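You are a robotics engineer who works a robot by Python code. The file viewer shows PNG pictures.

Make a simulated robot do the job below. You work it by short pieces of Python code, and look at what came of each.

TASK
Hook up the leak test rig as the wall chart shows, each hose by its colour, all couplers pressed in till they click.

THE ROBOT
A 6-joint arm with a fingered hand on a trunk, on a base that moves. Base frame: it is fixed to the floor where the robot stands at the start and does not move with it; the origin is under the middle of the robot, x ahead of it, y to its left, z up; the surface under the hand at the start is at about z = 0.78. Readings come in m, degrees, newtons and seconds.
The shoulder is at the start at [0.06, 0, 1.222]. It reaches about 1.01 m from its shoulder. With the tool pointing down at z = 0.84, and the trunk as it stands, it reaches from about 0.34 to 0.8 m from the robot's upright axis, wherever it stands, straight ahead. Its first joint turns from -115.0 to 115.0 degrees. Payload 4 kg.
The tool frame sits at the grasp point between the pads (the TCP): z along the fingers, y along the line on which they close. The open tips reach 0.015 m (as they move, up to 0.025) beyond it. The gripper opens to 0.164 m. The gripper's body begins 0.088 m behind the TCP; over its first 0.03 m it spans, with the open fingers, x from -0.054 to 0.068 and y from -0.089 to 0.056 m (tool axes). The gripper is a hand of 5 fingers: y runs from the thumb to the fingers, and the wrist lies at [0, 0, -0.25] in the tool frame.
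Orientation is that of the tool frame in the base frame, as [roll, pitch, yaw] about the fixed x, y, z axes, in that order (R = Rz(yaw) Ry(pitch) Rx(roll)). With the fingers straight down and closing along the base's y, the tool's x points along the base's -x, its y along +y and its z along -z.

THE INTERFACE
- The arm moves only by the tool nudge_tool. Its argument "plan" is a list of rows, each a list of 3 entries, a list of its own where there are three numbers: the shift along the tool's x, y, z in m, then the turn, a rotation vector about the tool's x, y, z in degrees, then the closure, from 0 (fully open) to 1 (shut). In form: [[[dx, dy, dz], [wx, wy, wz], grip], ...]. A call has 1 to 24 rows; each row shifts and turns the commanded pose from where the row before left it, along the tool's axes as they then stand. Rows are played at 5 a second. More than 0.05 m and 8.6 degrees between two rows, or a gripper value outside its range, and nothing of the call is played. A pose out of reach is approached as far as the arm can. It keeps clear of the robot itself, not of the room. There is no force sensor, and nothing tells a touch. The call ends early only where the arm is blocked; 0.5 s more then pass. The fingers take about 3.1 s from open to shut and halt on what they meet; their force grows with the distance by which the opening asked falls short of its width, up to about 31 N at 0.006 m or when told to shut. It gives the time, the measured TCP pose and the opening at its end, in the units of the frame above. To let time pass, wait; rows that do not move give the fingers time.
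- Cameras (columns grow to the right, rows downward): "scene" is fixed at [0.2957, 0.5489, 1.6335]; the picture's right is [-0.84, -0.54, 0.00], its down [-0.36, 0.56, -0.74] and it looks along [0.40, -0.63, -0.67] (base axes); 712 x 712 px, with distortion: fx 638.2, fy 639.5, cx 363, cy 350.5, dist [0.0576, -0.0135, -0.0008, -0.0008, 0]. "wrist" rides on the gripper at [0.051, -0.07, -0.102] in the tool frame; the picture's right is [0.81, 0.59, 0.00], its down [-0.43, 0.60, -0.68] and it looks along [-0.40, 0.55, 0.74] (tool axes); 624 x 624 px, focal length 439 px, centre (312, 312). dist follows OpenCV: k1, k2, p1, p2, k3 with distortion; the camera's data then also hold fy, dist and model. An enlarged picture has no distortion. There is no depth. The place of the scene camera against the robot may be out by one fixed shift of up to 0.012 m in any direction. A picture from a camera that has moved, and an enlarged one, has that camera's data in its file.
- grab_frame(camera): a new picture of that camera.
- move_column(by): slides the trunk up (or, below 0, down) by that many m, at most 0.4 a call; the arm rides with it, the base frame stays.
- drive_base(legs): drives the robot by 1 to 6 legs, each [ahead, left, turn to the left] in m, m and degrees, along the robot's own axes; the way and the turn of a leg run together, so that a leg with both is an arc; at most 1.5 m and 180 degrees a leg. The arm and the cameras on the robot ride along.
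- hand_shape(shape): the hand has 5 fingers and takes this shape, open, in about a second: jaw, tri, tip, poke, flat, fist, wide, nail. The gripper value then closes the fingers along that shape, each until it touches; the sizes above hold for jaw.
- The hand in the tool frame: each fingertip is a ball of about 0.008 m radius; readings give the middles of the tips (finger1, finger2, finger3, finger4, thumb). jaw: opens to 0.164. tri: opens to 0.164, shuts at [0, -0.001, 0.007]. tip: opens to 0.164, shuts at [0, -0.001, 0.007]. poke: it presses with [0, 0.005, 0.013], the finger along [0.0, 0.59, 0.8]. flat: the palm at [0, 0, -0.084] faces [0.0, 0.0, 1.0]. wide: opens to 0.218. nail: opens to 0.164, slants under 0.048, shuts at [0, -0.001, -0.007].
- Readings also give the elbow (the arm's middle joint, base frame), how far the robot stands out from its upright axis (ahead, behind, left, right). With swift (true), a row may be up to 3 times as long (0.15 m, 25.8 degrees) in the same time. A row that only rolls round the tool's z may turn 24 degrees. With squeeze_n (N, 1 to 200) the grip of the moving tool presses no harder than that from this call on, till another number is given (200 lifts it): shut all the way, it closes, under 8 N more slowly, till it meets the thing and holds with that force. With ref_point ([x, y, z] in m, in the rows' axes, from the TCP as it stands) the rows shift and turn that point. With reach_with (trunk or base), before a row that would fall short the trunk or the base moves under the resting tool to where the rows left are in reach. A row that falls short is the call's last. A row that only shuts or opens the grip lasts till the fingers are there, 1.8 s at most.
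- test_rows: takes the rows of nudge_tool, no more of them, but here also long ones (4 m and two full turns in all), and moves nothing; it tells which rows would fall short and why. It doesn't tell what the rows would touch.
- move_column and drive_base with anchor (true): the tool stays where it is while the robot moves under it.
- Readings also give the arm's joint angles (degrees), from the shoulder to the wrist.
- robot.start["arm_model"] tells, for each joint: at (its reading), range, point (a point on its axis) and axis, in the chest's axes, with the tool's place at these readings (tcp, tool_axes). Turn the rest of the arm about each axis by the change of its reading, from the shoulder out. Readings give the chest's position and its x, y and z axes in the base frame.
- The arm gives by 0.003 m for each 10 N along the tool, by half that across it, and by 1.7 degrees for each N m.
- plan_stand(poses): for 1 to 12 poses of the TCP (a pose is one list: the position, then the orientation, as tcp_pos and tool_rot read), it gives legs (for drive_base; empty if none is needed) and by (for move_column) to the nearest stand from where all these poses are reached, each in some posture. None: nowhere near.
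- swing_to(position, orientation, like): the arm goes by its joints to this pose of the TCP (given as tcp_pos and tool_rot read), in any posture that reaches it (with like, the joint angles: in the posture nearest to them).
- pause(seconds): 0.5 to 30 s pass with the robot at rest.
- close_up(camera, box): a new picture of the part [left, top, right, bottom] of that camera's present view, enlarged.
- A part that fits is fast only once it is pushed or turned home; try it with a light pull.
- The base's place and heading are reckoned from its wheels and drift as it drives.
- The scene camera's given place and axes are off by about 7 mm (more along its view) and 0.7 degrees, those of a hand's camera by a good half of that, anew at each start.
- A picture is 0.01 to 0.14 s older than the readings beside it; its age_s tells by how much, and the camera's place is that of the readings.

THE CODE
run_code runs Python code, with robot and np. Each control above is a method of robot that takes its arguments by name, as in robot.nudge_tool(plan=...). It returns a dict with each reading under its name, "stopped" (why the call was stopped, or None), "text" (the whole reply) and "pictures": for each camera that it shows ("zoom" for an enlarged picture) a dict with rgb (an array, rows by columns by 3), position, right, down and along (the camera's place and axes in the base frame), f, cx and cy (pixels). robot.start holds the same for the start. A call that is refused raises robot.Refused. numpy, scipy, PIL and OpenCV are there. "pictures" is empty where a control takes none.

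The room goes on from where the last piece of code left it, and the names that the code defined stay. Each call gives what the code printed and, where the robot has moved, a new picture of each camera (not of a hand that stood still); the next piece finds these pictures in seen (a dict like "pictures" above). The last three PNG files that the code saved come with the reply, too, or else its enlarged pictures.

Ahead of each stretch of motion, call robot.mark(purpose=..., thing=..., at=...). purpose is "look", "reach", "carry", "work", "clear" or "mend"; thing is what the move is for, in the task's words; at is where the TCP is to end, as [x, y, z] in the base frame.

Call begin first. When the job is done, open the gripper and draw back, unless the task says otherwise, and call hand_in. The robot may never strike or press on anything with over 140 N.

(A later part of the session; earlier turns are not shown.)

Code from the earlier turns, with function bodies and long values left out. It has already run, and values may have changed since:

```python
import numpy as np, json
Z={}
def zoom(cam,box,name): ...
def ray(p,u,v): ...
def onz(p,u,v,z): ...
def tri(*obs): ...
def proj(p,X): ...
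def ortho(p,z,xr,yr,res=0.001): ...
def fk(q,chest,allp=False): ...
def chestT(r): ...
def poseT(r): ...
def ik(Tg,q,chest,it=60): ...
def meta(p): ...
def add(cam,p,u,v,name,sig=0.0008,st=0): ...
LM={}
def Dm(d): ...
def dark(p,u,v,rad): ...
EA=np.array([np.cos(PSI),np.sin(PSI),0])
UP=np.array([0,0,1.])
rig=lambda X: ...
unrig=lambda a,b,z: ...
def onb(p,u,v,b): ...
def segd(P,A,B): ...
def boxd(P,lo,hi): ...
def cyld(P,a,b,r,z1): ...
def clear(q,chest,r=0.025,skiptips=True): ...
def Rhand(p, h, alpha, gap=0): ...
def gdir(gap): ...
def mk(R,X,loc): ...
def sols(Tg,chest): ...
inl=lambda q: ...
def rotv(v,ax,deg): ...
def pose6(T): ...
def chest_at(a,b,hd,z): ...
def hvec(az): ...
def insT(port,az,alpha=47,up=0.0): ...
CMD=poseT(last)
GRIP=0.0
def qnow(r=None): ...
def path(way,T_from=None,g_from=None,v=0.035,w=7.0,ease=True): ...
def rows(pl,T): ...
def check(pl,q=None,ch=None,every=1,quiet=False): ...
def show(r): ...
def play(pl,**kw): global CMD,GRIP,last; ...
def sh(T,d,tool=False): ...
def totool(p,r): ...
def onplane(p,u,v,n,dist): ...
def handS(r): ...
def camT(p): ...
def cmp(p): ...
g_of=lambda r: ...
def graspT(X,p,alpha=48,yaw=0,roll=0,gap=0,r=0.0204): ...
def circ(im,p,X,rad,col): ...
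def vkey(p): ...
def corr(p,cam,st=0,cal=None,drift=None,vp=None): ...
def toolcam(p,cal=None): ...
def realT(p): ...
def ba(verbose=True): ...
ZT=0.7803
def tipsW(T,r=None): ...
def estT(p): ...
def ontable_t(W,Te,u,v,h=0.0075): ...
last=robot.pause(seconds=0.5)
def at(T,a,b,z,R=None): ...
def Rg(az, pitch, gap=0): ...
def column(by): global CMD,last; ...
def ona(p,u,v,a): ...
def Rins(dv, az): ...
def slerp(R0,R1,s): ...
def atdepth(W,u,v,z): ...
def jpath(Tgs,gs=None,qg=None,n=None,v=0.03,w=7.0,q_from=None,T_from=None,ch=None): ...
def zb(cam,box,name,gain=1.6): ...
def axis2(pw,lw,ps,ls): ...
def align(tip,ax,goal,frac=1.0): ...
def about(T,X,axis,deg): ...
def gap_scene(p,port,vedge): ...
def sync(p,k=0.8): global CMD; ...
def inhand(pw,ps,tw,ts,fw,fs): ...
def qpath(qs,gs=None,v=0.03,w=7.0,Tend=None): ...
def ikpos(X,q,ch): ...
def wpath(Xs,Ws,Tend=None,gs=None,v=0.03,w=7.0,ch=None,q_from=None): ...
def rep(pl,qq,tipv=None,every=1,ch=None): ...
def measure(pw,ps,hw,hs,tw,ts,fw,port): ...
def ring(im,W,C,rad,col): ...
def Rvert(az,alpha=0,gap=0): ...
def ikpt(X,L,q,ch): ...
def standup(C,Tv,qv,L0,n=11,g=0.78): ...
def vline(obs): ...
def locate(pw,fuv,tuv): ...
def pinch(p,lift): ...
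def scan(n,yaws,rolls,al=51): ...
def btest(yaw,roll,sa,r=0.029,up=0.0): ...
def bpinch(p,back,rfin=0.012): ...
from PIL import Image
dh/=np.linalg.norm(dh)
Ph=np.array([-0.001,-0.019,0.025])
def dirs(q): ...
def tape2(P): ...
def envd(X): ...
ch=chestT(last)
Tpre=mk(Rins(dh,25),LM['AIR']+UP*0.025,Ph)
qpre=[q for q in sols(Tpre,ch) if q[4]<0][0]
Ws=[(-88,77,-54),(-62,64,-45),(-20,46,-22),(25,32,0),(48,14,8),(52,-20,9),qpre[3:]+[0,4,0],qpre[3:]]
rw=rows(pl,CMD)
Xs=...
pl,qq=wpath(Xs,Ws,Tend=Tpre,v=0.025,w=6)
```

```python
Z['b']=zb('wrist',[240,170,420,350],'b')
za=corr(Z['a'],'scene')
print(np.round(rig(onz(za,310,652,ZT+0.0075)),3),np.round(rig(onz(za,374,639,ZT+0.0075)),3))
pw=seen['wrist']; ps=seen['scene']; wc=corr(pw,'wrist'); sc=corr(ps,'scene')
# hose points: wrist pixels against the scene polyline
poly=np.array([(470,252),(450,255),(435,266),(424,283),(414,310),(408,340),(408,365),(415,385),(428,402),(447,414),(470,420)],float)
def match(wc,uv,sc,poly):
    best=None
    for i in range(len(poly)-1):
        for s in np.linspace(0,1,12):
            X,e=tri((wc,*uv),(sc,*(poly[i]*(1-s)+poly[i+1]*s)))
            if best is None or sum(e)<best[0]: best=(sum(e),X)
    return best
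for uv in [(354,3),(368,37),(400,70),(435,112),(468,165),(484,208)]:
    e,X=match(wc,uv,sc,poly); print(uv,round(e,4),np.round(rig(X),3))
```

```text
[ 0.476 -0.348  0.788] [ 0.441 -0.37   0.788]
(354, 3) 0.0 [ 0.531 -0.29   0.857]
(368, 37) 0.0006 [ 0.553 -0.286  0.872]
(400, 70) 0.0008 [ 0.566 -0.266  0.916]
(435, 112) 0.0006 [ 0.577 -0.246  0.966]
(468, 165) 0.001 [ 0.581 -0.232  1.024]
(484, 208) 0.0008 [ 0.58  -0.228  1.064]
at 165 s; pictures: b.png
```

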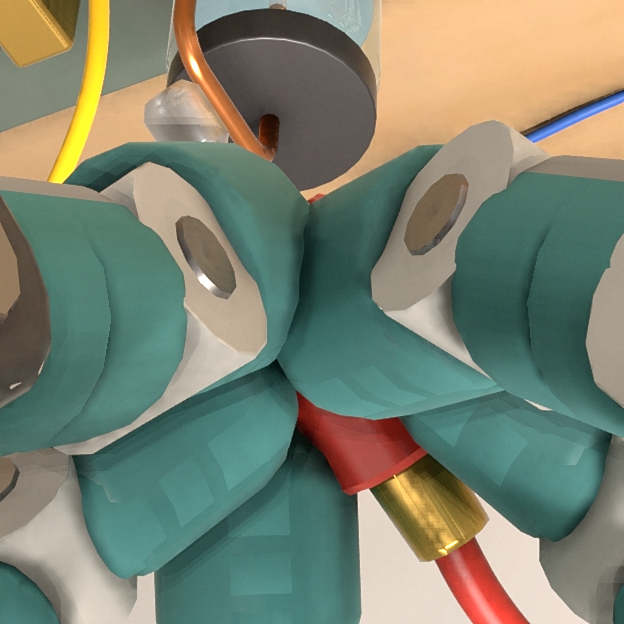

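```python
Xs=[unrig(0.46,-0.315,1.21),unrig(0.435,-0.365,1.255),unrig(0.42,-0.39,1.268)]
Ws=[(8,42,-8),(28,44,1),(40,44,5)]
plR,qq=wpath(Xs,Ws,v=0.02,w=5)
print(len(plR)); print(rep(plR,qq,Ph,every=2))
for (T,g) in plR[::3]+plR[-1:]: print(np.round(rig(T[:3,2]),2),np.round(rig(T[:3,:3]@(-dh)),2), np.round(rig(T[:3,3]),3))
```

```text
21
0 [ 0.478 -0.279  1.178] [ 0.465 -0.286  1.15 ] [ -2 -12 135  -8  43 -16]  (0.215, 'yellow', 'f')
2 [ 0.473 -0.289  1.187] [ 0.461 -0.293  1.158] [  2 -14 136  -4  42 -14]  (0.217, 'yellow', 'f')
4 [ 0.468 -0.299  1.196] [ 0.457 -0.299  1.166] [  5 -16 137   1  42 -11]  (0.219, 'yellow', 'f')
5 [ 0.465 -0.304  1.2  ] [ 0.455 -0.303  1.171] [  7 -17 137   3  42 -10] LIMIT (0.22, 'yellow', 'f')
6 [ 0.463 -0.31   1.205] [ 0.454 -0.306  1.175] [  9 -18 137   6  42  -9] LIMIT (0.221, 'yellow', 'f')
7 [ 0.46  -0.315  1.21 ] [ 0.452 -0.31   1.18 ] [ 11 -19 137   8  42  -8] LIMIT (0.223, 'yellow', 'f')
8 [ 0.457 -0.321  1.215] [ 0.45  -0.315  1.185] [ 13 -20 138  10  42  -7] LIMIT (0.225, 'yellow', 'f')
9 [ 0.454 -0.327  1.221] [ 0.449 -0.319  1.191] [ 15 -21 138  13  42  -6] LIMIT (0.228, 'yellow', 'f')
10 [ 0.451 -0.333  1.227] [ 0.447 -0.324  1.198] [ 17 -22 138  15  43  -5] LIMIT (0.231, 'yellow', 'f')
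11 [ 0.448 -0.339  1.233] [ 0.446 -0.329  1.204] [ 19 -23 138  18  43  -3] LIMIT (0.235, 'yellow', 'f')
12 [ 0.445 -0.346  1.239] [ 0.444 -0.334  1.21 ] [ 21 -24 138  20  43  -2] LIMIT (0.239, 'yellow', 'f')
13 [ 0.442 -0.352  1.245] [ 0.443 -0.339  1.216] [ 24 -24 138  23  44  -1] LIMIT (0.243, 'yellow', 'f')
14 [ 0.439 -0.358  1.25 ] [ 0.442 -0.344  1.222] [ 26 -25 138  25  44   0] LIMIT (0.246, 'yellow', 'f')
15 [ 0.435 -0.364  1.254] [ 0.44  -0.35   1.227] [ 28 -26 139  28  44   1] LIMIT (0.25, 'yellow', 'f')
16 [ 0.432 -0.37   1.258] [ 0.439 -0.355  1.231] [ 30 -26 139  30  44   2] LIMIT (0.253, 'yellow', 'f')
17 [ 0.429 -0.376  1.261] [ 0.437 -0.36   1.235] [ 32 -27 140  33  44   3] LIMIT (0.256, 'yellow', 'f')
18 [ 0.425 -0.382  1.264] [ 0.436 -0.366  1.239] [ 34 -27 140  36  44   4] LIMIT (0.259, 'yellow', 'f')
19 [ 0.422 -0.387  1.267] [ 0.434 -0.371  1.243] [ 36 -28 141  39  44   5] LIMIT (0.262, 'yellow', 'f')
20 [ 0.42  -0.39   1.268] [ 0.433 -0.374  1.245] [ 37 -28 141  40  44   5] LIMIT (0.264, 'yellow', 'f')
(False, 0.215)
[ 0.22 -0.15 -0.96] [0.66 0.25 0.71] [ 0.478 -0.279  1.178]
[ 0.27 -0.11 -0.96] [0.63 0.03 0.78] [ 0.471 -0.294  1.191]
[ 0.33 -0.08 -0.94] [ 0.54 -0.18  0.82] [ 0.463 -0.31   1.205]
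[ 0.39 -0.06 -0.92] [ 0.41 -0.37  0.83] [ 0.454 -0.327  1.221]
[ 0.46 -0.05 -0.89] [ 0.24 -0.53  0.81] [ 0.445 -0.346  1.239]
[ 0.53 -0.06 -0.85] [ 0.05 -0.65  0.76] [ 0.435 -0.364  1.254]
[ 0.6  -0.08 -0.8 ] [-0.17 -0.72  0.67] [ 0.425 -0.382  1.264]
[ 0.63 -0.09 -0.77] [-0.27 -0.74  0.62] [ 0.42  -0.39   1.268]
at 165 s; pictures: none, as the robot has not moved
```

```python
for P in [[(0.465,-0.315,1.195,250,88),(0.445,-0.36,1.215,215,80),(0.43,-0.395,1.235,188,76)],
          [(0.47,-0.315,1.195,250,90),(0.455,-0.36,1.22,215,85),(0.44,-0.395,1.245,188,80)]]:
    way=[(at(CMD,a,b,z,Rg(az,pt)),GRIP) for a,b,z,az,pt in P]
    plR=path(way,v=0.02,w=5); print(len(plR)); check(plR,every=3)
    T=plR[-1][0]; print(np.round(rig(T[:3,2]),2),np.round(rig(T[:3,:3]@(-dh)),2))
```

```text
21
0 [ 0.479 -0.279  1.177] [ -2 -11 134  -9  44 -16]   (0.214, 'yellow', 'f')
3 [ 0.473 -0.295  1.185] [  2  -7 128  -5  53 -10]   (0.211, 'yellow', 'f')
6 [ 0.466 -0.312  1.193] [  6  -3 123  -1  61  -4]   (0.208, 'yellow', 'f')
9 [ 0.459 -0.33   1.201] [ 10  -1 119   1  66   5]   (0.209, 'yellow', 'f')
12 [ 0.45  -0.348  1.209] [ 14   1 117   3  70  15]   (0.21, 'yellow', 'f')
15 [ 0.442 -0.367  1.219] [ 19   2 114   5  74  24]   (0.212, 'yellow', 'f')
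18 [ 0.434 -0.386  1.229] [ 23   2 112   8  76  33]   (0.22, 'yellow', 'f')
20 [ 0.43  -0.395  1.235] [ 26   3 111   9  77  37]   (0.226, 'yellow', 'f')
[-0.03  0.24 -0.97] [ 0.17 -0.92  0.37]
21
0 [ 0.479 -0.279  1.177] [ -2 -11 134  -9  44 -16]   (0.214, 'yellow', 'f')
3 [ 0.475 -0.295  1.185] [  2  -7 129  -5  52 -10]   (0.21, 'yellow', 'f')
6 [ 0.471 -0.312  1.194] [  6  -4 123  -1  60  -4]   (0.206, 'yellow', 'f')
9 [ 0.465 -0.33   1.203] [ 10  -2 120   1  64   6]   (0.207, 'yellow', 'f')
12 [ 0.459 -0.349  1.213] [ 13  -1 118   2  67  17]   (0.209, 'yellow', 'f')
15 [ 0.452 -0.367  1.225] [ 17   0 115   3  71  27]   (0.213, 'yellow', 'f')
18 [ 0.444 -0.386  1.238] [ 21   1 112   6  74  36]   (0.222, 'yellow', 'f')
20 [ 0.44  -0.395  1.245] [ 23   1 111   7  75  40]   (0.228, 'yellow', 'f')
[-0.02  0.17 -0.98] [ 0.16 -0.89  0.43]
at 165 s; pictures: none, as the robot has not moved
```

```python
P=[(0.465,-0.312,1.20,250,90),(0.445,-0.355,1.23,215,86),(0.43,-0.39,1.26,183,83)]
plR=path([(at(CMD,a,b,z,Rg(az,pt)),GRIP) for a,b,z,az,pt in P],v=0.02,w=5); q,w_=check(plR,every=7)
play(plR)
Z['a']=zb('scene',[370,200,610,440],'a')
```

```text
0 [ 0.479 -0.279  1.177] [ -2 -11 134  -9  44 -16]   (0.215, 'yellow', 'f')
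7 [ 0.464 -0.315  1.202] [  7  -4 123   0  62  -1]   (0.214, 'yellow', 'f')
14 [ 0.445 -0.356  1.231] [ 15  -3 117   2  70  24]   (0.226, 'yellow', 'f')
21 [ 0.43 -0.39  1.26] [ 23  -3 113   5  75  47]   (0.247, 'yellow', 'f')
t 169.6 stopped None tcp [0.5216, -0.2542, 1.2588] err(rig mm) [ 0.4  0.9 -1.2] rot err [-0.1   0.18 -0.19] gap 0.01 
 q [22.8, -3.5, 0.0, 113.4, 5.5, 74.6, 46.4] chest [0.0921, -0.1254, 1.2542] 
 tips [[9.8, -2.5, 4.6], [7.9, 11.0, 6.7], [-7.3, 9.7, 7.1], [-9.9, -3.8, 5.0], [-0.3, -13.0, 6.9]]
at 170 s; pictures: scene, wrist, a.png
```

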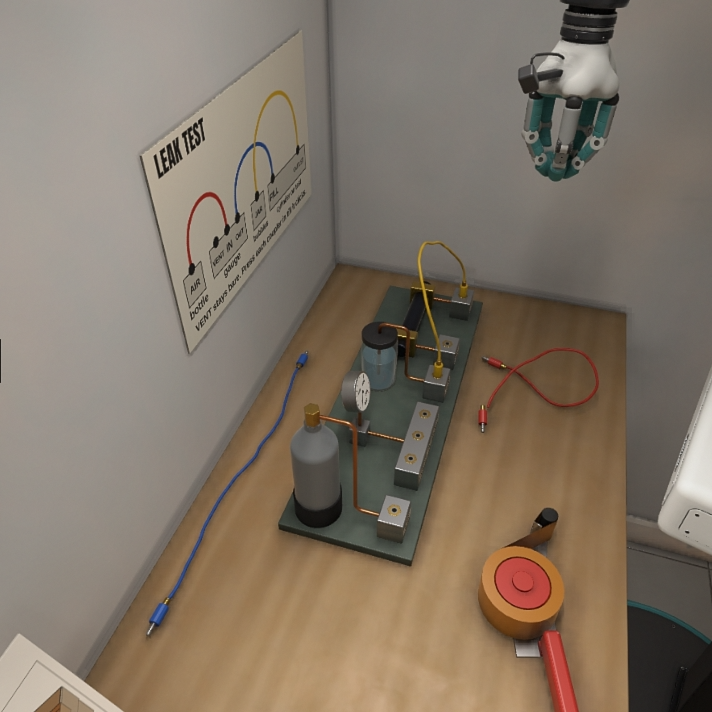

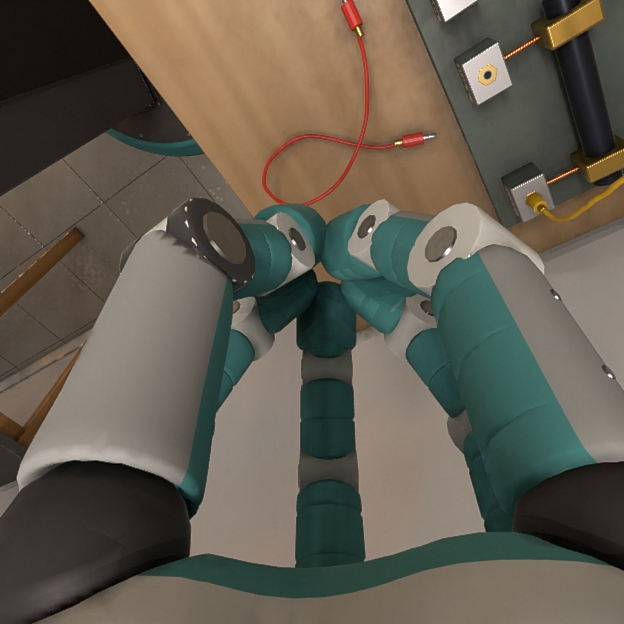

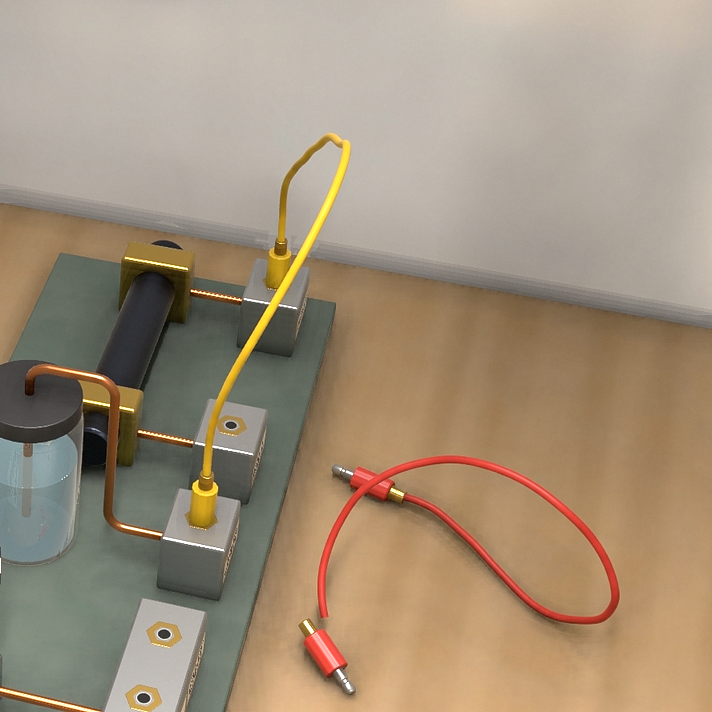

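```python
last=robot.pause(seconds=2); 
ps=robot.grab_frame(camera='scene')['pictures']['scene']
pw=robot.grab_frame(camera='wrist')['pictures']['wrist']
Z['a']=zb('scene',[390,220,630,460],'a')
Z['b']=zb('wrist',[240,0,480,240],'b')
Image.fromarray(ps['rgb']).save('s.png')
```

```text
at 173 s; pictures: scene, wrist, a.png, b.png, s.png
```

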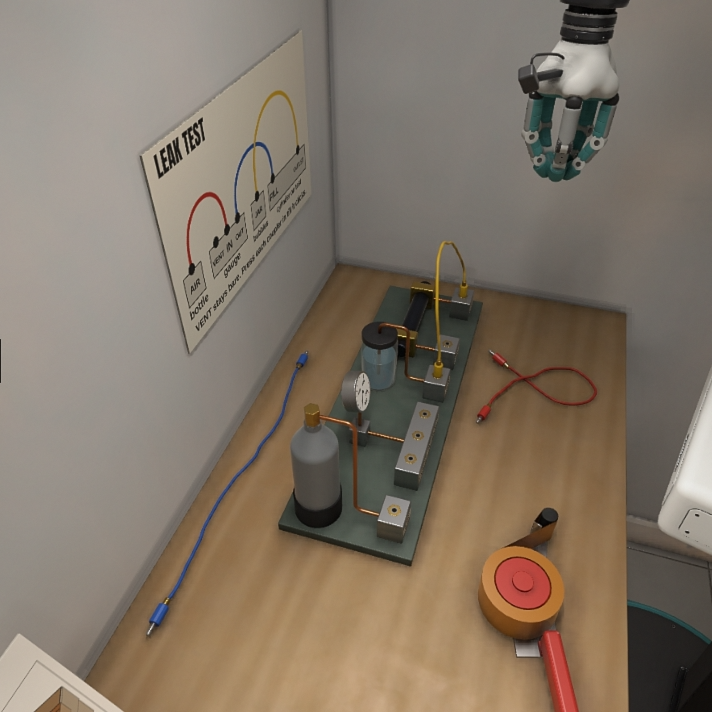

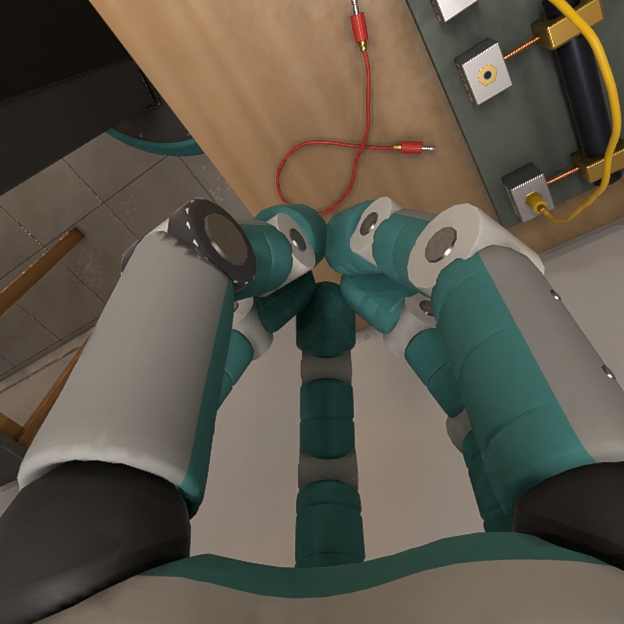

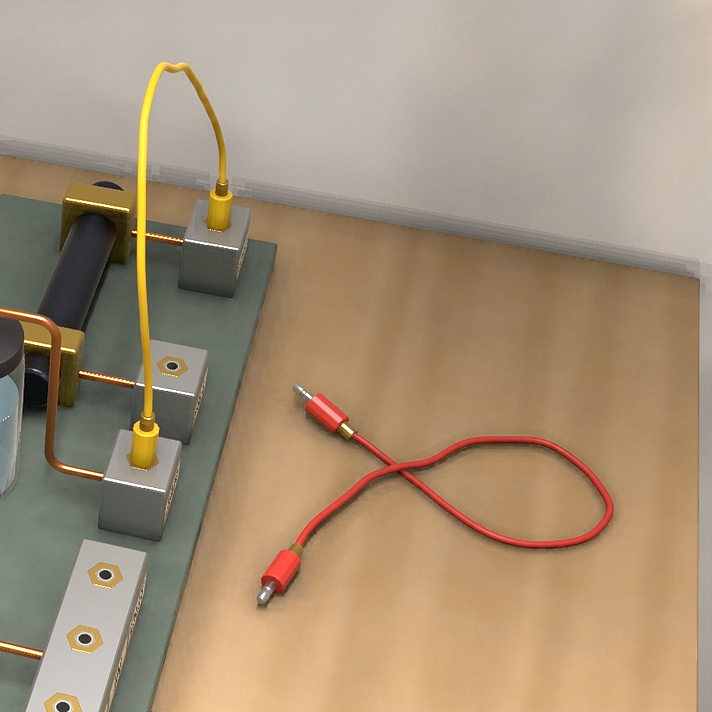

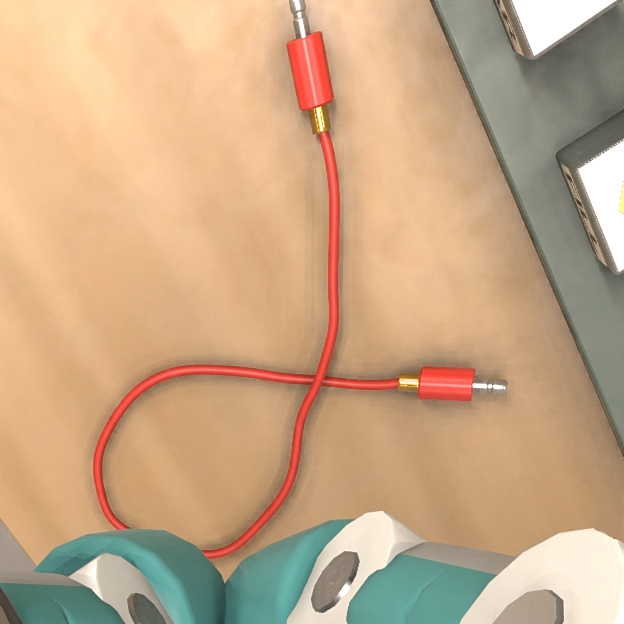

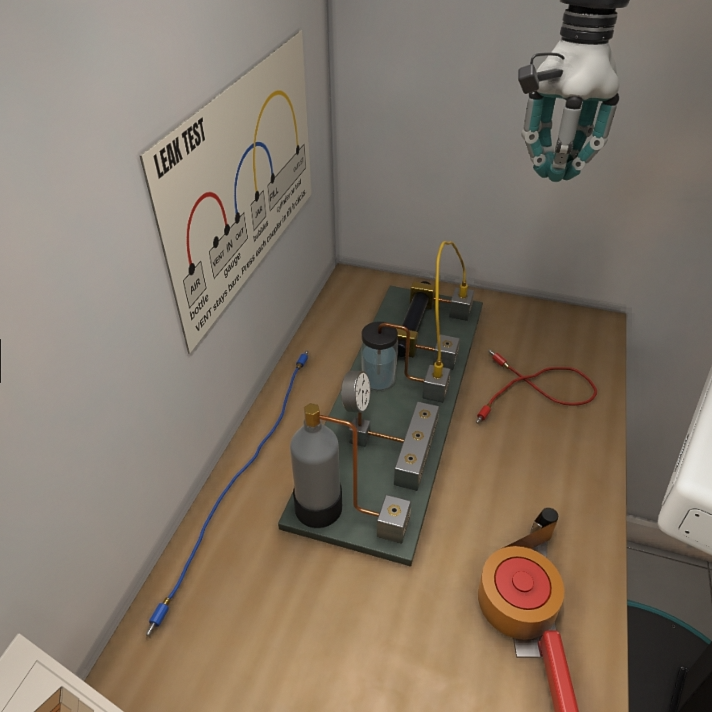

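```python
za=corr(Z['a'],'scene'); zw=corr(Z['b'],'wrist')
h=ZT+0.0075
for nm,s_,w_ in [('A ferrule',(298,546),(321,133)),('A front',(270,585),(304,37)),('A tip',(262,601),None),('B ferrule',(353,436),(399,383)),('B tip',(295,387),(508,387))]:
    print(nm,np.round(rig(onz(za,*s_,h)),4), None if w_ is None else (np.round(rig(onz(zw,*w_,h)),4),np.round(rig(tri((za,*s_),(zw,*w_))[0]),4)))
for uv in [(330,510),(397,468),(470,440),(560,446),(612,505),(550,546),(480,532)]: print(np.round(rig(onz(za,*uv,ZT+0.003)),3))
```

```text
A ferrule [ 0.4549 -0.3954  0.7878] (array([ 0.4531, -0.3912,  0.7878]), array([ 0.4541, -0.3906,  0.7927]))
A front [ 0.4662 -0.3578  0.7878] (array([ 0.4641, -0.3565,  0.7878]), array([ 0.4651, -0.3564,  0.7894]))
A tip [ 0.4687 -0.3435  0.7878] None
B ferrule [ 0.4354 -0.5058  0.7878] (array([ 0.4339, -0.5058,  0.7878]), array([ 0.4346, -0.5057,  0.788 ]))
B tip [ 0.4793 -0.543   0.7878] (array([ 0.4783, -0.5355,  0.7878]), array([ 0.4785, -0.5322,  0.7971]))
[ 0.44  -0.437  0.783]
[ 0.404 -0.489  0.783]
[ 0.361 -0.53   0.783]
[ 0.304 -0.542  0.783]
[ 0.269 -0.495  0.783]
[ 0.305 -0.446  0.783]
[ 0.348 -0.446  0.783]
at 173 s; pictures: none, as the robot has not moved
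```

```python
F=unrig(0.454,-0.3915,ZT+0.0075); p=unrig(0.30,0.954,0); p/=np.linalg.norm(p); ch=chestT(last)
def gtest(F,p,al,yaw,roll,r=0.029,s=0.0135):
    X=F+p*s; X[2]=ZT+0.007; Tg=graspT(X,p,al,yaw,roll,0,r)
    for q in sols(Tg,ch):
        if not inl(q): print('  out',np.round(q)); continue
        T=fk(q,ch);H=handS(r);Xs=H[:,:3]@T[:3,:3].T+T[:3,3];D=envd(Xs)
        print(al,yaw,roll,np.round(q),{k:(float(round((D[k]-H[:,3]).min(),4)),int((D[k]-H[:,3]).argmin())) for k in ('blocks','board','yellow')},'table',np.round((Xs[:,2]-H[:,3]-ZT)[[4,5,6,7,20,21,22]],4),clear(q,ch,r))
    return Tg
for al in (51,48): Tg=gtest(F,p,al,0,0)
for az in (25,35,45,60,72):
    T=mk(Rins(dh,az),LM['AIR']-UP*0.008,Ph)
    print(az,[(np.round(q).astype(int).tolist(),bool(inl(q)),clear(q,ch,0.012)) for q in sols(T,ch)])
for gap in (0,72,-72):
  for azl in (0,15):
    T=mk(Rvert(azl,8,gap),LM['AIR']+UP*0.035,np.array([0,0,0.0065])); print('up',gap,azl,np.round(rig(T[:3,1]),2),[(np.round(q).astype(int).tolist(),bool(inl(q)),clear(q,ch,0.02)) for q in sols(T,ch)])
```

```text
51 0 0 [ 33.  62. 104.  47.  48.  16.] {'blocks': (0.0168, 2), 'board': (0.0204, 0), 'yellow': (0.023, 24)} table [-0.0016  0.005   0.0188  0.0549  0.0483  0.1082  0.1224] (0.02, 'board', 'f')
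51 0 0 [  33.   62.  104. -133.  -48. -164.] {'blocks': (0.0168, 2), 'board': (0.0204, 0), 'yellow': (0.023, 24)} table [-0.0016  0.005   0.0188  0.0549  0.0483  0.1082  0.1224] (0.02, 'board', 'f')
48 0 0 [ 34.  64. 102.  46.  51.  16.] {'blocks': (0.0178, 2), 'board': (0.0212, 0), 'yellow': (0.0265, 24)} table [-0.0016  0.0039  0.0162  0.0515  0.0456  0.1038  0.1168] (0.021, 'board', 'f')
48 0 0 [  34.   64.  102. -134.  -51. -164.] {'blocks': (0.0178, 2), 'board': (0.0212, 0), 'yellow': (0.0265, 24)} table [-0.0016  0.0039  0.0162  0.0515  0.0456  0.1038  0.1168] (0.021, 'board', 'f')
25 [([-49, 57, 131, -126, 58, -170], True, (0.022, 'tape', 'cam')), ([-49, 57, 131, 54, -58, 10], True, (0.022, 'tape', 'cam'))]
35 [([-52, 57, 126, -110, 55, -174], False, (0.031, 'tape', 'palm')), ([-52, 57, 126, 70, -55, 6], True, (0.031, 'tape', 'palm'))]
45 [([-54, 57, 120, -96, 54, 180], False, (0.038, 'tape', 'palm')), ([-54, 57, 120, 84, -54, 0], True, (0.038, 'tape', 'palm'))]
60 [([-54, 59, 111, -76, 56, 171], False, (0.037, 'pipe', 'f')), ([-54, 59, 111, 104, -56, -9], True, (0.037, 'pipe', 'f'))]
72 [([-52, 61, 103, -63, 60, 166], True, (0.031, 'pipe', 'f')), ([-52, 61, 103, 117, -60, -14], True, (0.031, 'pipe', 'f'))]
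up 0 0 [0.99 0.   0.14] [([-27, 39, 122, -8, 11, 18], True, (0.015, 'pipe', 'palm')), ([-27, 39, 122, 172, -11, -162], False, (0.015, 'pipe', 'palm'))]
up 0 15 [ 0.96 -0.26  0.14] [([-28, 39, 122, -17, 12, 44], True, (0.013, 'pipe', 'f')), ([-28, 39, 122, 163, -12, -136], True, (0.013, 'pipe', 'f'))]
up 72 0 [ 0.31 -0.95  0.04] [([-27, 39, 122, -8, 11, 90], True, (0.015, 'pipe', 'palm')), ([-27, 39, 122, 172, -11, -90], False, (0.015, 'pipe', 'palm'))]
up 72 15 [ 0.05 -1.    0.04] [([-28, 39, 122, -17, 12, 116], True, (0.013, 'pipe', 'f')), ([-28, 39, 122, 163, -12, -64], True, (0.013, 'pipe', 'f'))]
up -72 0 [0.31 0.95 0.04] [([-27, 39, 122, -8, 11, -54], True, (0.015, 'pipe', 'palm')), ([-27, 39, 122, 172, -11, 126], False, (0.015, 'pipe', 'palm'))]
up -72 15 [0.54 0.84 0.04] [([-28, 39, 122, -17, 12, -28], True, (0.013, 'pipe', 'f')), ([-28, 39, 122, 163, -12, 152], True, (0.013, 'pipe', 'f'))]
at 173 s; pictures: none, as the robot has not moved
```

```python
X=F+p*0.0125; X[2]=ZT+0.007; Tg=graspT(X,p,51,0,0,0,0.029); G0=g_of(0.029)
robot.mark(purpose='mend',thing='red hose coupler (dropped; pick it up again)',at=np.round(Tg[:3,3],3).tolist())
Th=sh(Tg,UP*0.022)
Tm=sh(Tg,UP*0.17-EA*0.02); Tm[:3,:3]=slerp(CMD[:3,:3],Tg[:3,:3],0.75)
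pl=path([(Tm,G0),(Th,G0)],v=0.04,w=6); print(len(pl)); q,w_=check(pl,every=3); print(w_)
play(pl)
Z['b']=zb('wrist',[220,150,460,390],'b')
Z['a']=zb('scene',[420,330,560,470],'a')
```

```text
12
0 [ 0.431 -0.388  1.24 ] [ 23  -2 115   7  73  46]   (0.232, 'yellow', 'f')
3 [ 0.436 -0.375  1.122] [ 27  10 121  18  61  41]   (0.148, 'yellow', 'f')
6 [ 0.441 -0.367  1.005] [ 31  28 121  30  52  31]   (0.089, 'yellow', 'f')
9 [ 0.452 -0.365  0.887] [ 33  48 113  41  48  20]   (0.044, 'yellow', 'f')
11 [ 0.462 -0.366  0.829] [ 33  59 106  46  48  17]   (0.029, 'yellow', 'cam')
(0.029, 'yellow', 'cam')
t 176.7 stopped None tcp [0.5463, -0.2221, 0.8283] err(rig mm) [ 1.   0.8 -0.6] rot err [ 0.    0.08 -0.22] gap 0.0423 
 q [33.1, 58.9, 0.0, 105.9, 46.0, 48.3, 17.0] chest [0.0926, -0.1266, 1.2542] 
 tips [[28.3, -8.7, 5.8], [17.9, 23.9, 7.5], [-17.2, 23.3, 5.3], [-27.7, -9.2, 6.3], [0.2, -29.2, 7.3]]
at 177 s; pictures: scene, wrist, b.png, a.png
```

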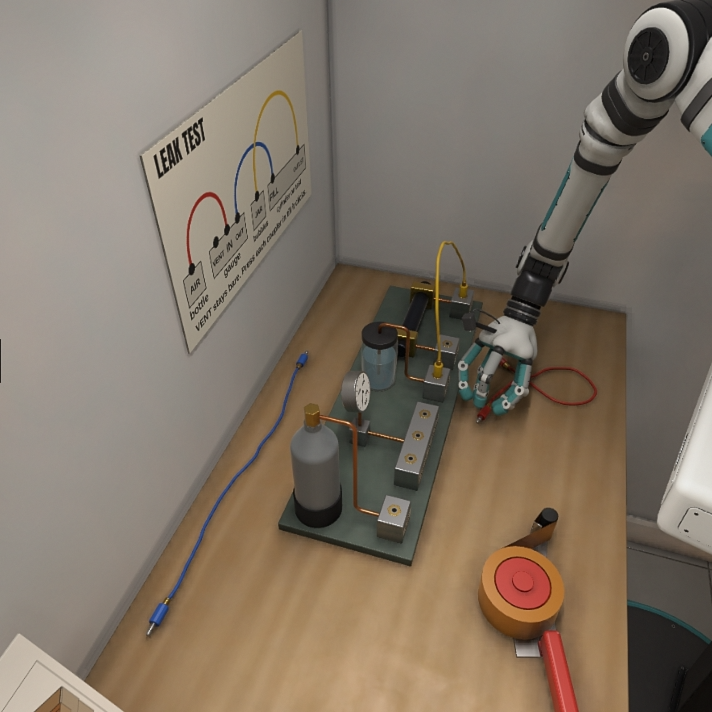

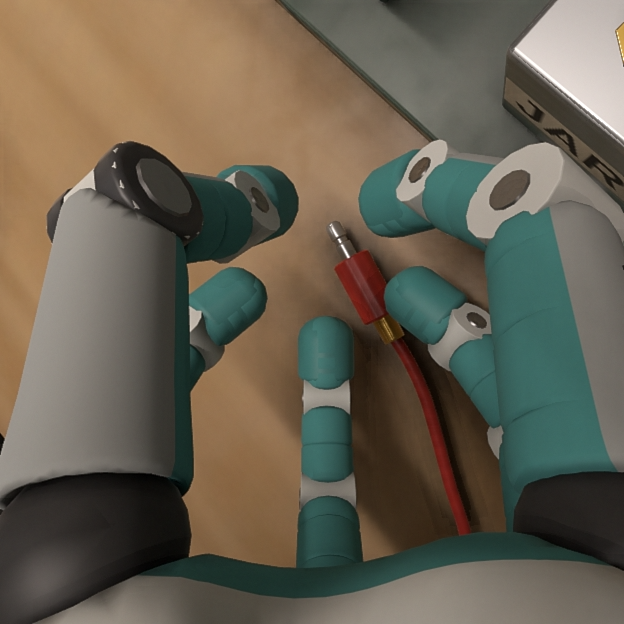

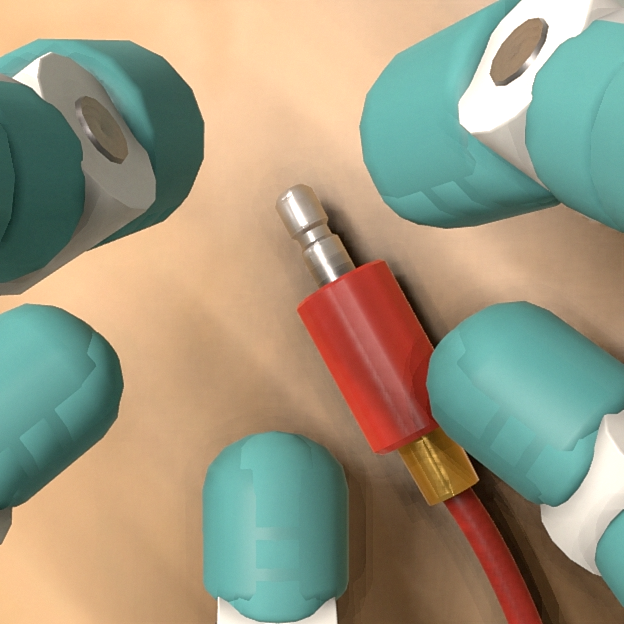

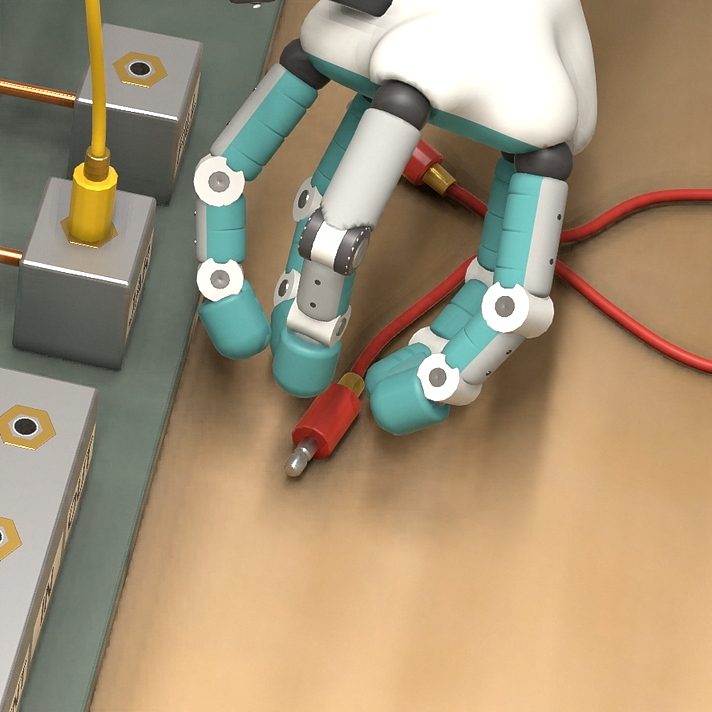

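```python
F0,p0=F.copy(),p.copy()
F,p=locate(Z['b'],(453,494),(293,190))
za=corr(Z['a'],'scene'); zw=corr(Z['b'],'wrist')
for a_,b_ in [((356,378),(453,494)),((294,471),(293,190))]:
    X,e=tri((za,*a_),(zw,*b_)); print(np.round(rig(X),4),e)
cmp(Z['b'])
```

```text
in tool [-0.0009  0.0481  0.0138] [-0.001   0.0073  0.0468] len 0.05248348123305351
[ 0.4532 -0.3928  0.7878] [0.2967 0.955  0.    ]
[ 0.4546 -0.3923  0.7907] [0.0001, 0.0001]
[ 0.4691 -0.3426  0.7889] [0.0004, 0.0004]
cam-derived err (rig mm) [0.5 0.5 0.2] [-0.16 -0.02 -0.1 ]  fk err [ 0.3 -1.  -0. ]
at 177 s; pictures: none, as the robot has not moved
```

```python
X=F+p*0.0122; X[2]=ZT+0.0072; Tg=graspT(X,p,51,0,0,0,0.029)
pl=path([(Tg,G0)],v=0.01); print(len(pl)); play(pl)
Z['b']=zb('wrist',[220,150,460,390],'b')
Z['a']=zb('scene',[430,350,530,450],'a')
```

```text
4
t 177.8 stopped None tcp [0.5455, -0.2232, 0.8078] err(rig mm) [0.9 1.4 0.7] rot err [-0.    0.2  -0.07] gap 0.0424 
 q [33.3, 62.0, 0.0, 103.8, 46.4, 47.7, 15.9] chest [0.0925, -0.1267, 1.2543] 
 tips [[28.3, -8.7, 5.8], [17.3, 23.0, 5.7], [-17.2, 23.3, 5.3], [-27.7, -9.2, 6.3], [0.2, -29.2, 7.3]]
at 178 s; pictures: scene, wrist, b.png, a.png
```

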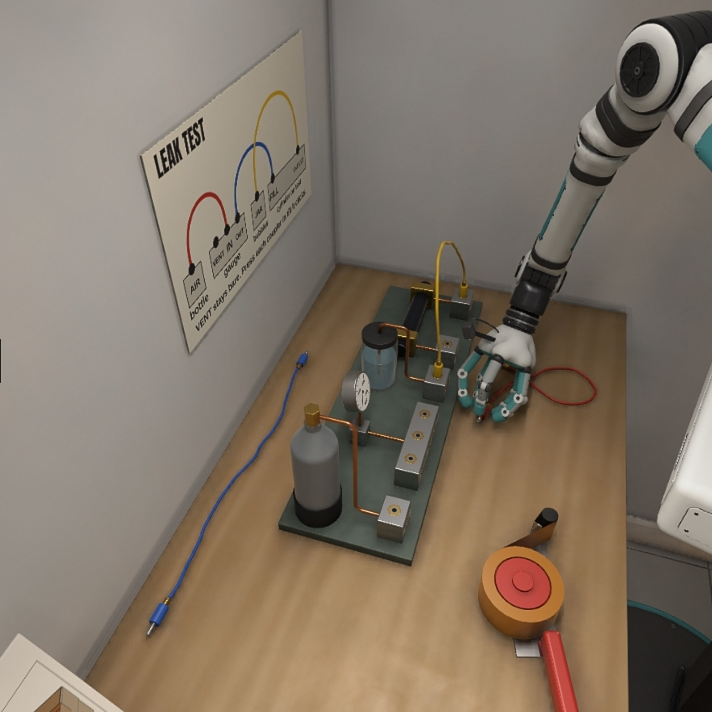

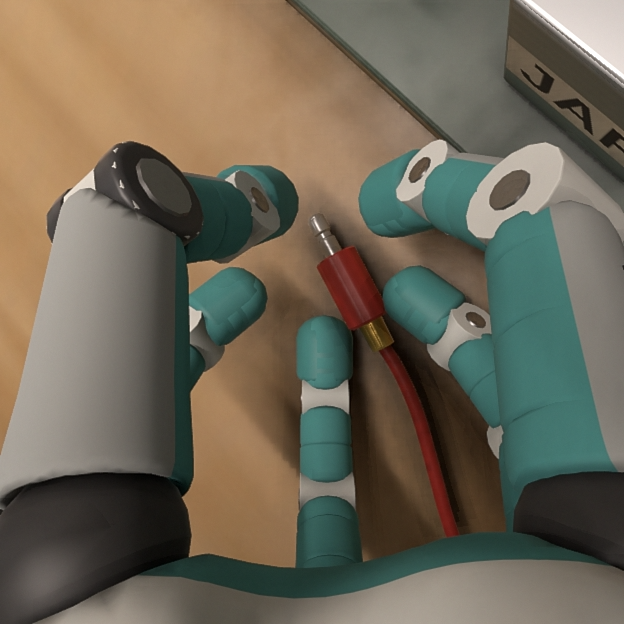

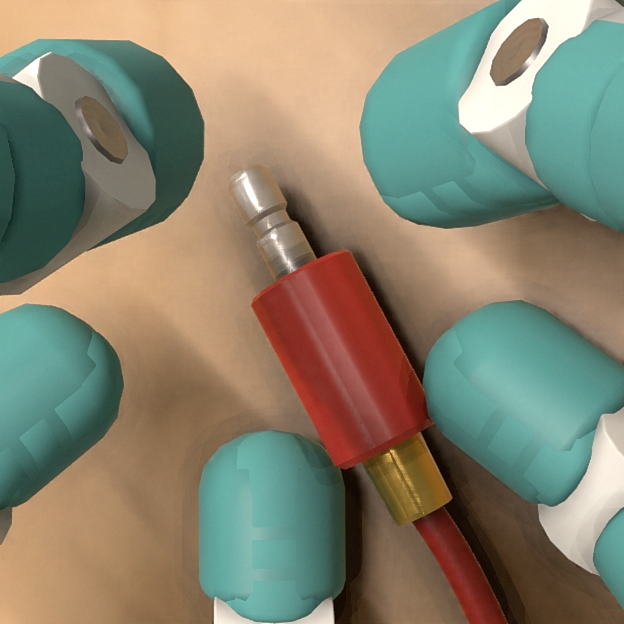

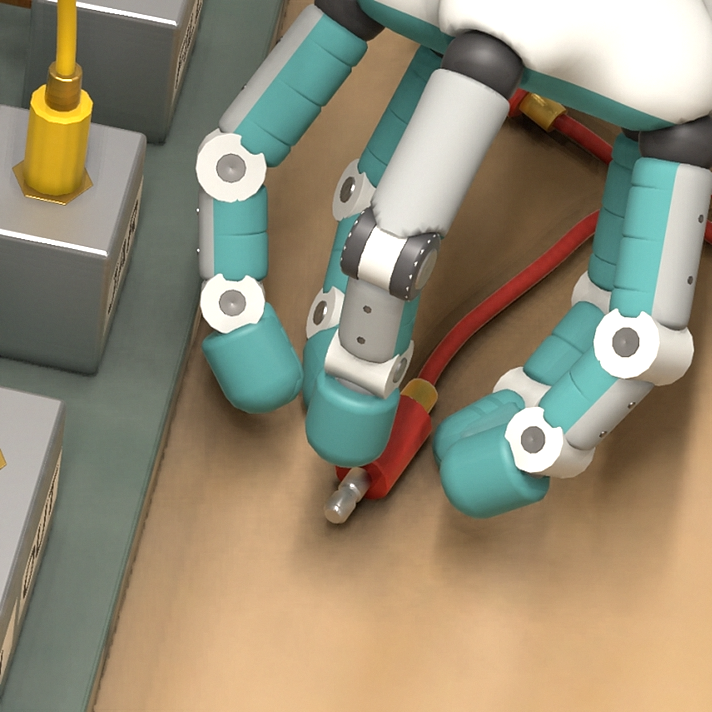

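```python
def station(pw,fuv,tuv):
    Wt=toolcam(pw); Te=estT(pw)
    Ft=ontable_t(Wt,Te,*fuv); Pt=ontable_t(Wt,Te,*tuv); d=(Pt-Ft); L=np.linalg.norm(d); d/=L
    tp=np.array(last['fingertips']); m=(tp[1]+tp[2])/2; n=np.cross([1,0,0],d); n*=np.sign(n[2])
    print('F',Ft,'P',Pt,'len',round(L,4),'s',round((m-Ft)@d,4),'side',round((m-Ft)[0],4),'below axis',round((m-Ft)@n,4)); return (m-Ft)@d
s=station(Z['b'],(425,508),(246,173))
```

```text
F [ 0.0007  0.0333 -0.0013] P [ 0.0002 -0.0068  0.031 ] len 0.0515 s 0.0122 side -0.0006 below axis -0.001
at 178 s; pictures: none, as the robot has not moved
```

```python
T0_,g=bpinch(p,-0.0005)
pl=path([(sh(T0_,UP*0.018+p*0.004),g)],v=0.008); play(pl)
Z['b']=zb('wrist',[240,170,420,350],'b')
Z['a']=zb('scene',[430,350,530,450],'a')
```

```text
t 180.0 stopped None tcp [0.5456, -0.2247, 0.8049] err(rig mm) [ 1.3  2.4 -1.2] rot err [-0.    0.2  -0.07] gap 0.0227 
 q [33.6, 62.5, 0.0, 103.4, 46.3, 47.6, 15.7] chest [0.0926, -0.1267, 1.2542] 
 tips [[10.5, -3.7, 1.8], [13.5, 10.9, 4.4], [-13.3, 12.0, 4.5], [-9.4, -3.5, 2.1], [-0.6, -10.8, 3.1]]
t 181.2 stopped None tcp [0.5452, -0.2218, 0.8234] err(rig mm) [ 0.5  1.4 -0.7] rot err [-0.1   0.2  -0.07] gap 0.0226 
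 q [33.2, 59.6, 0.0, 105.6, 46.1, 48.1, 16.6] chest [0.0926, -0.1266, 1.2542] 
 tips [[10.5, -3.7, 1.8], [13.5, 10.9, 4.4], [-13.3, 12.0, 4.5], [-9.4, -3.5, 2.1], [-0.6, -10.8, 3.1]]
at 181 s; pictures: scene, wrist, b.png, a.png
```

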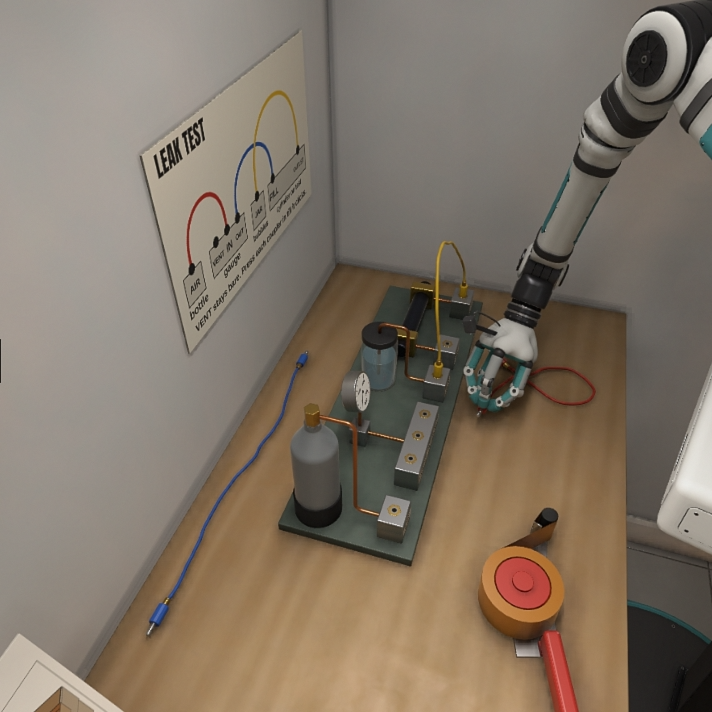

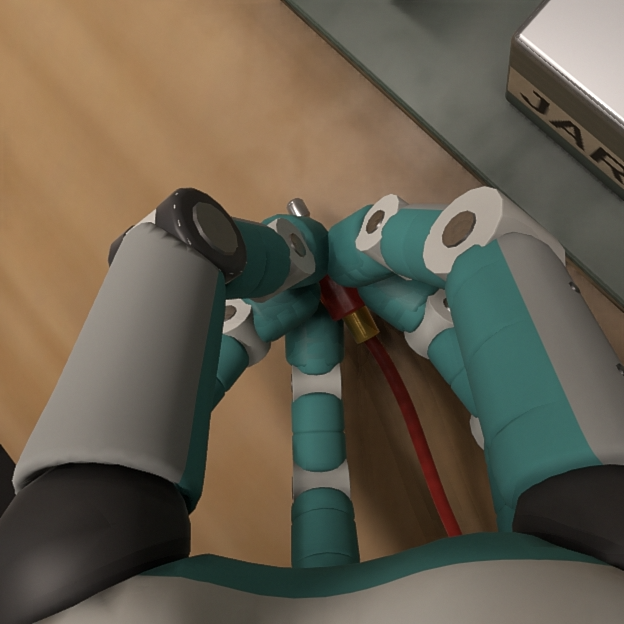

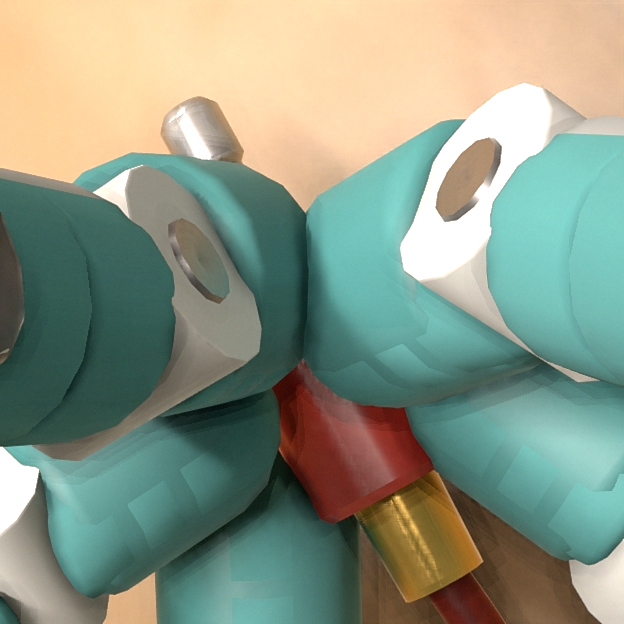

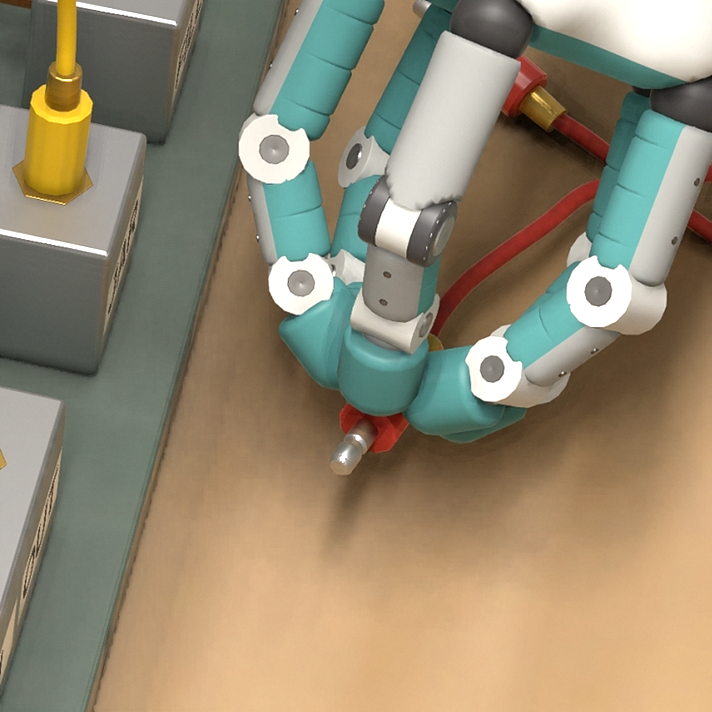

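```python
def inhand2(pw,ps,tw,ts,fw):
    wc=corr(pw,'wrist'); sc=corr(ps,'scene'); t,e1=tri((wc,*tw),(sc,*ts))
    Ti=np.linalg.inv(realT(pw)); tt=Ti[:3,:3]@t+Ti[:3,3]
    o,d=ray(toolcam(pw),*fw); b=d@(o-tt); c=(o-tt)@(o-tt)-0.052**2; disc=b*b-c
    cands=[o+d*(-b+sg*np.sqrt(max(disc,0))) for sg in (-1,1)]
    ff=min(cands,key=lambda x:abs(x[0])); dv=(tt-ff)/np.linalg.norm(tt-ff)
    print('tip',np.round(tt,4),e1,'ferrule',np.round(ff,4),'disc',disc,'dir',np.round(dv,3),'alpha',np.degrees(np.arccos(dv[2])))
    # both on the plane x=0 for comparison
    W=toolcam(pw); a_=onplane(W,*tw,np.array([1.,0,0]),0); b_=onplane(W,*fw,np.array([1.,0,0]),0); print('x=0:',np.round(a_,4),np.round(b_,4),np.linalg.norm(a_-b_),np.degrees(np.arctan2(b_[1]-a_[1],a_[2]-b_[2])))
    return tt,dv
tt,dv=inhand2(Z['b'],Z['a'],(192,110),(342,465),(441,578))
```

```text
tip [-0.0005 -0.0171  0.0265] [0.0003, 0.0003] ferrule [-0.0024  0.0278  0.0004] disc 0.00013200181841329858 dir [ 0.038 -0.864  0.502] alpha 59.846016822575436
x=0: [ 0.     -0.0174  0.026 ] [ 0.      0.0229 -0.0049] 0.05080754093000902 52.5644534899329
at 181 s; pictures: none, as the robot has not moved
```

```python
Ph=np.array([-0.0003,-0.0174,0.0262]); dh=np.array([0,-np.sin(np.radians(52.5)),np.cos(np.radians(52.5))])
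SC=corr(seen['scene'],'scene')['position']
def occl(q,X,r=0.012):
    T,pts,axs=fk(q,ch,True); H=handS(r); P=H[:,:3]@T[:3,:3].T+T[:3,3]; rad=H[:,3]
    fa=np.array([pts[4]-axs[3]*s for s in np.arange(0.05,0.42,0.04)]); P=np.vstack([P,fa]); rad=np.r_[rad,np.linspace(0.045,0.06,len(fa))]
    d=segd(P,np.array(X),np.array(SC))-rad; return round(float(d.min()),4),int(d.argmin())
for az in (20,25,30,35,45):
    T=mk(Rins(dh,az),LM['AIR']+UP*0.015,Ph); q=[q for q in sols(T,ch) if q[4]<0][0]
    T2=mk(Rins(dh,az),LM['AIR']-UP*0.009,Ph); q2=[q for q in sols(T2,ch) if q[4]<0][0]
    print(az,np.round(q),occl(q,LM['AIR']),occl(q,LM['AIR']+UP*0.015),clear(q2,ch,0.012))
for gap0 in (0,72):
  for azl,ln in ((0,8),(20,8),(35,8),(50,8),(50,10),(70,10)):
    T=mk(Rvert(azl,ln,gap0-azl),LM['AIR']+UP*0.035,np.array([0,0,0.0065])); print('up',gap0,azl,ln,np.round(rig(T[:3,1]),2),[(np.round(q).astype(int).tolist(),bool(inl(q))) for q in sols(T,ch)],clear(sols(T,ch)[0],ch,0.02),occl(sols(T,ch)[0],LM['AIR']))
```

```text
20 [-47.  51. 135.  47. -57.   6.] (-0.0011, 1) (-0.0061, 0) (0.005, 'tape', 'cam')
25 [-49.  51. 133.  55. -55.   5.] (-0.0031, 1) (-0.0056, 0) (0.018, 'tape', 'cam')
30 [-50.  51. 131.  63. -53.   3.] (-0.0041, 1) (-0.0046, 0) (0.031, 'tape', 'palm')
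35 [-52.  51. 129.  71. -52.  -0.] (-0.0036, 1) (-0.0035, 0) (0.033, 'tape', 'palm')
45 [-53.  52. 123.  86. -52.  -6.] (-0.0074, 20) (-0.0065, 20) (0.04, 'board', 'f')
up 0 0 8 [0.99 0.   0.14] [([-27, 39, 122, -8, 11, 18], True), ([-27, 39, 122, 172, -11, -162], False)] (0.015, 'pipe', 'palm') (-0.0021, 1)
up 0 20 8 [0.99 0.   0.13] [([-28, 40, 122, -20, 13, 31], True), ([-28, 40, 122, 161, -13, -149], True)] (0.015, 'pipe', 'palm') (-0.0033, 1)
up 0 35 8 [0.99 0.   0.11] [([-29, 40, 120, -23, 15, 35], True), ([-29, 40, 120, 157, -15, -145], True)] (0.013, 'pipe', 'palm') (-0.0041, 1)
up 0 50 8 [1.   0.   0.09] [([-30, 41, 119, -24, 18, 36], True), ([-30, 41, 119, 157, -18, -144], True)] (0.011, 'pipe', 'palm') (-0.0049, 1)
up 0 50 10 [0.99 0.01 0.11] [([-31, 41, 120, -31, 18, 44], True), ([-31, 41, 120, 149, -18, -136], True)] (0.014, 'pipe', 'palm') (-0.0052, 1)
up 0 70 10 [1.   0.   0.06] [([-31, 42, 117, -26, 23, 40], True), ([-31, 42, 117, 154, -23, -140], True)] (0.01, 'pipe', 'palm') (-0.0062, 1)
up 72 0 8 [ 0.31 -0.95  0.04] [([-27, 39, 122, -8, 11, 90], True), ([-27, 39, 122, 172, -11, -90], False)] (0.015, 'pipe', 'palm') (-0.0021, 17)
up 72 20 8 [ 0.3  -0.95  0.09] [([-28, 40, 122, -20, 13, 103], True), ([-28, 40, 122, 161, -13, -77], True)] (0.015, 'pipe', 'palm') (-0.0033, 17)
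up 72 35 8 [ 0.3  -0.95  0.11] [([-29, 40, 120, -23, 15, 107], True), ([-29, 40, 120, 157, -15, -73], True)] (0.013, 'pipe', 'palm') (-0.0041, 17)
up 72 50 8 [ 0.3  -0.94  0.13] [([-30, 41, 119, -24, 18, 108], True), ([-30, 41, 119, 157, -18, -72], True)] (0.011, 'pipe', 'palm') (-0.0049, 17)
up 72 50 10 [ 0.3  -0.94  0.16] [([-31, 41, 120, -31, 18, 116], True), ([-31, 41, 120, 149, -18, -64], True)] (0.014, 'pipe', 'palm') (-0.0052, 17)
up 72 70 10 [ 0.3  -0.94  0.17] [([-31, 42, 117, -27, 23, 112], True), ([-31, 42, 117, 154, -23, -68], True)] (0.01, 'pipe', 'palm') (-0.0062, 17)
at 181 s; pictures: none, as the robot has not moved
```

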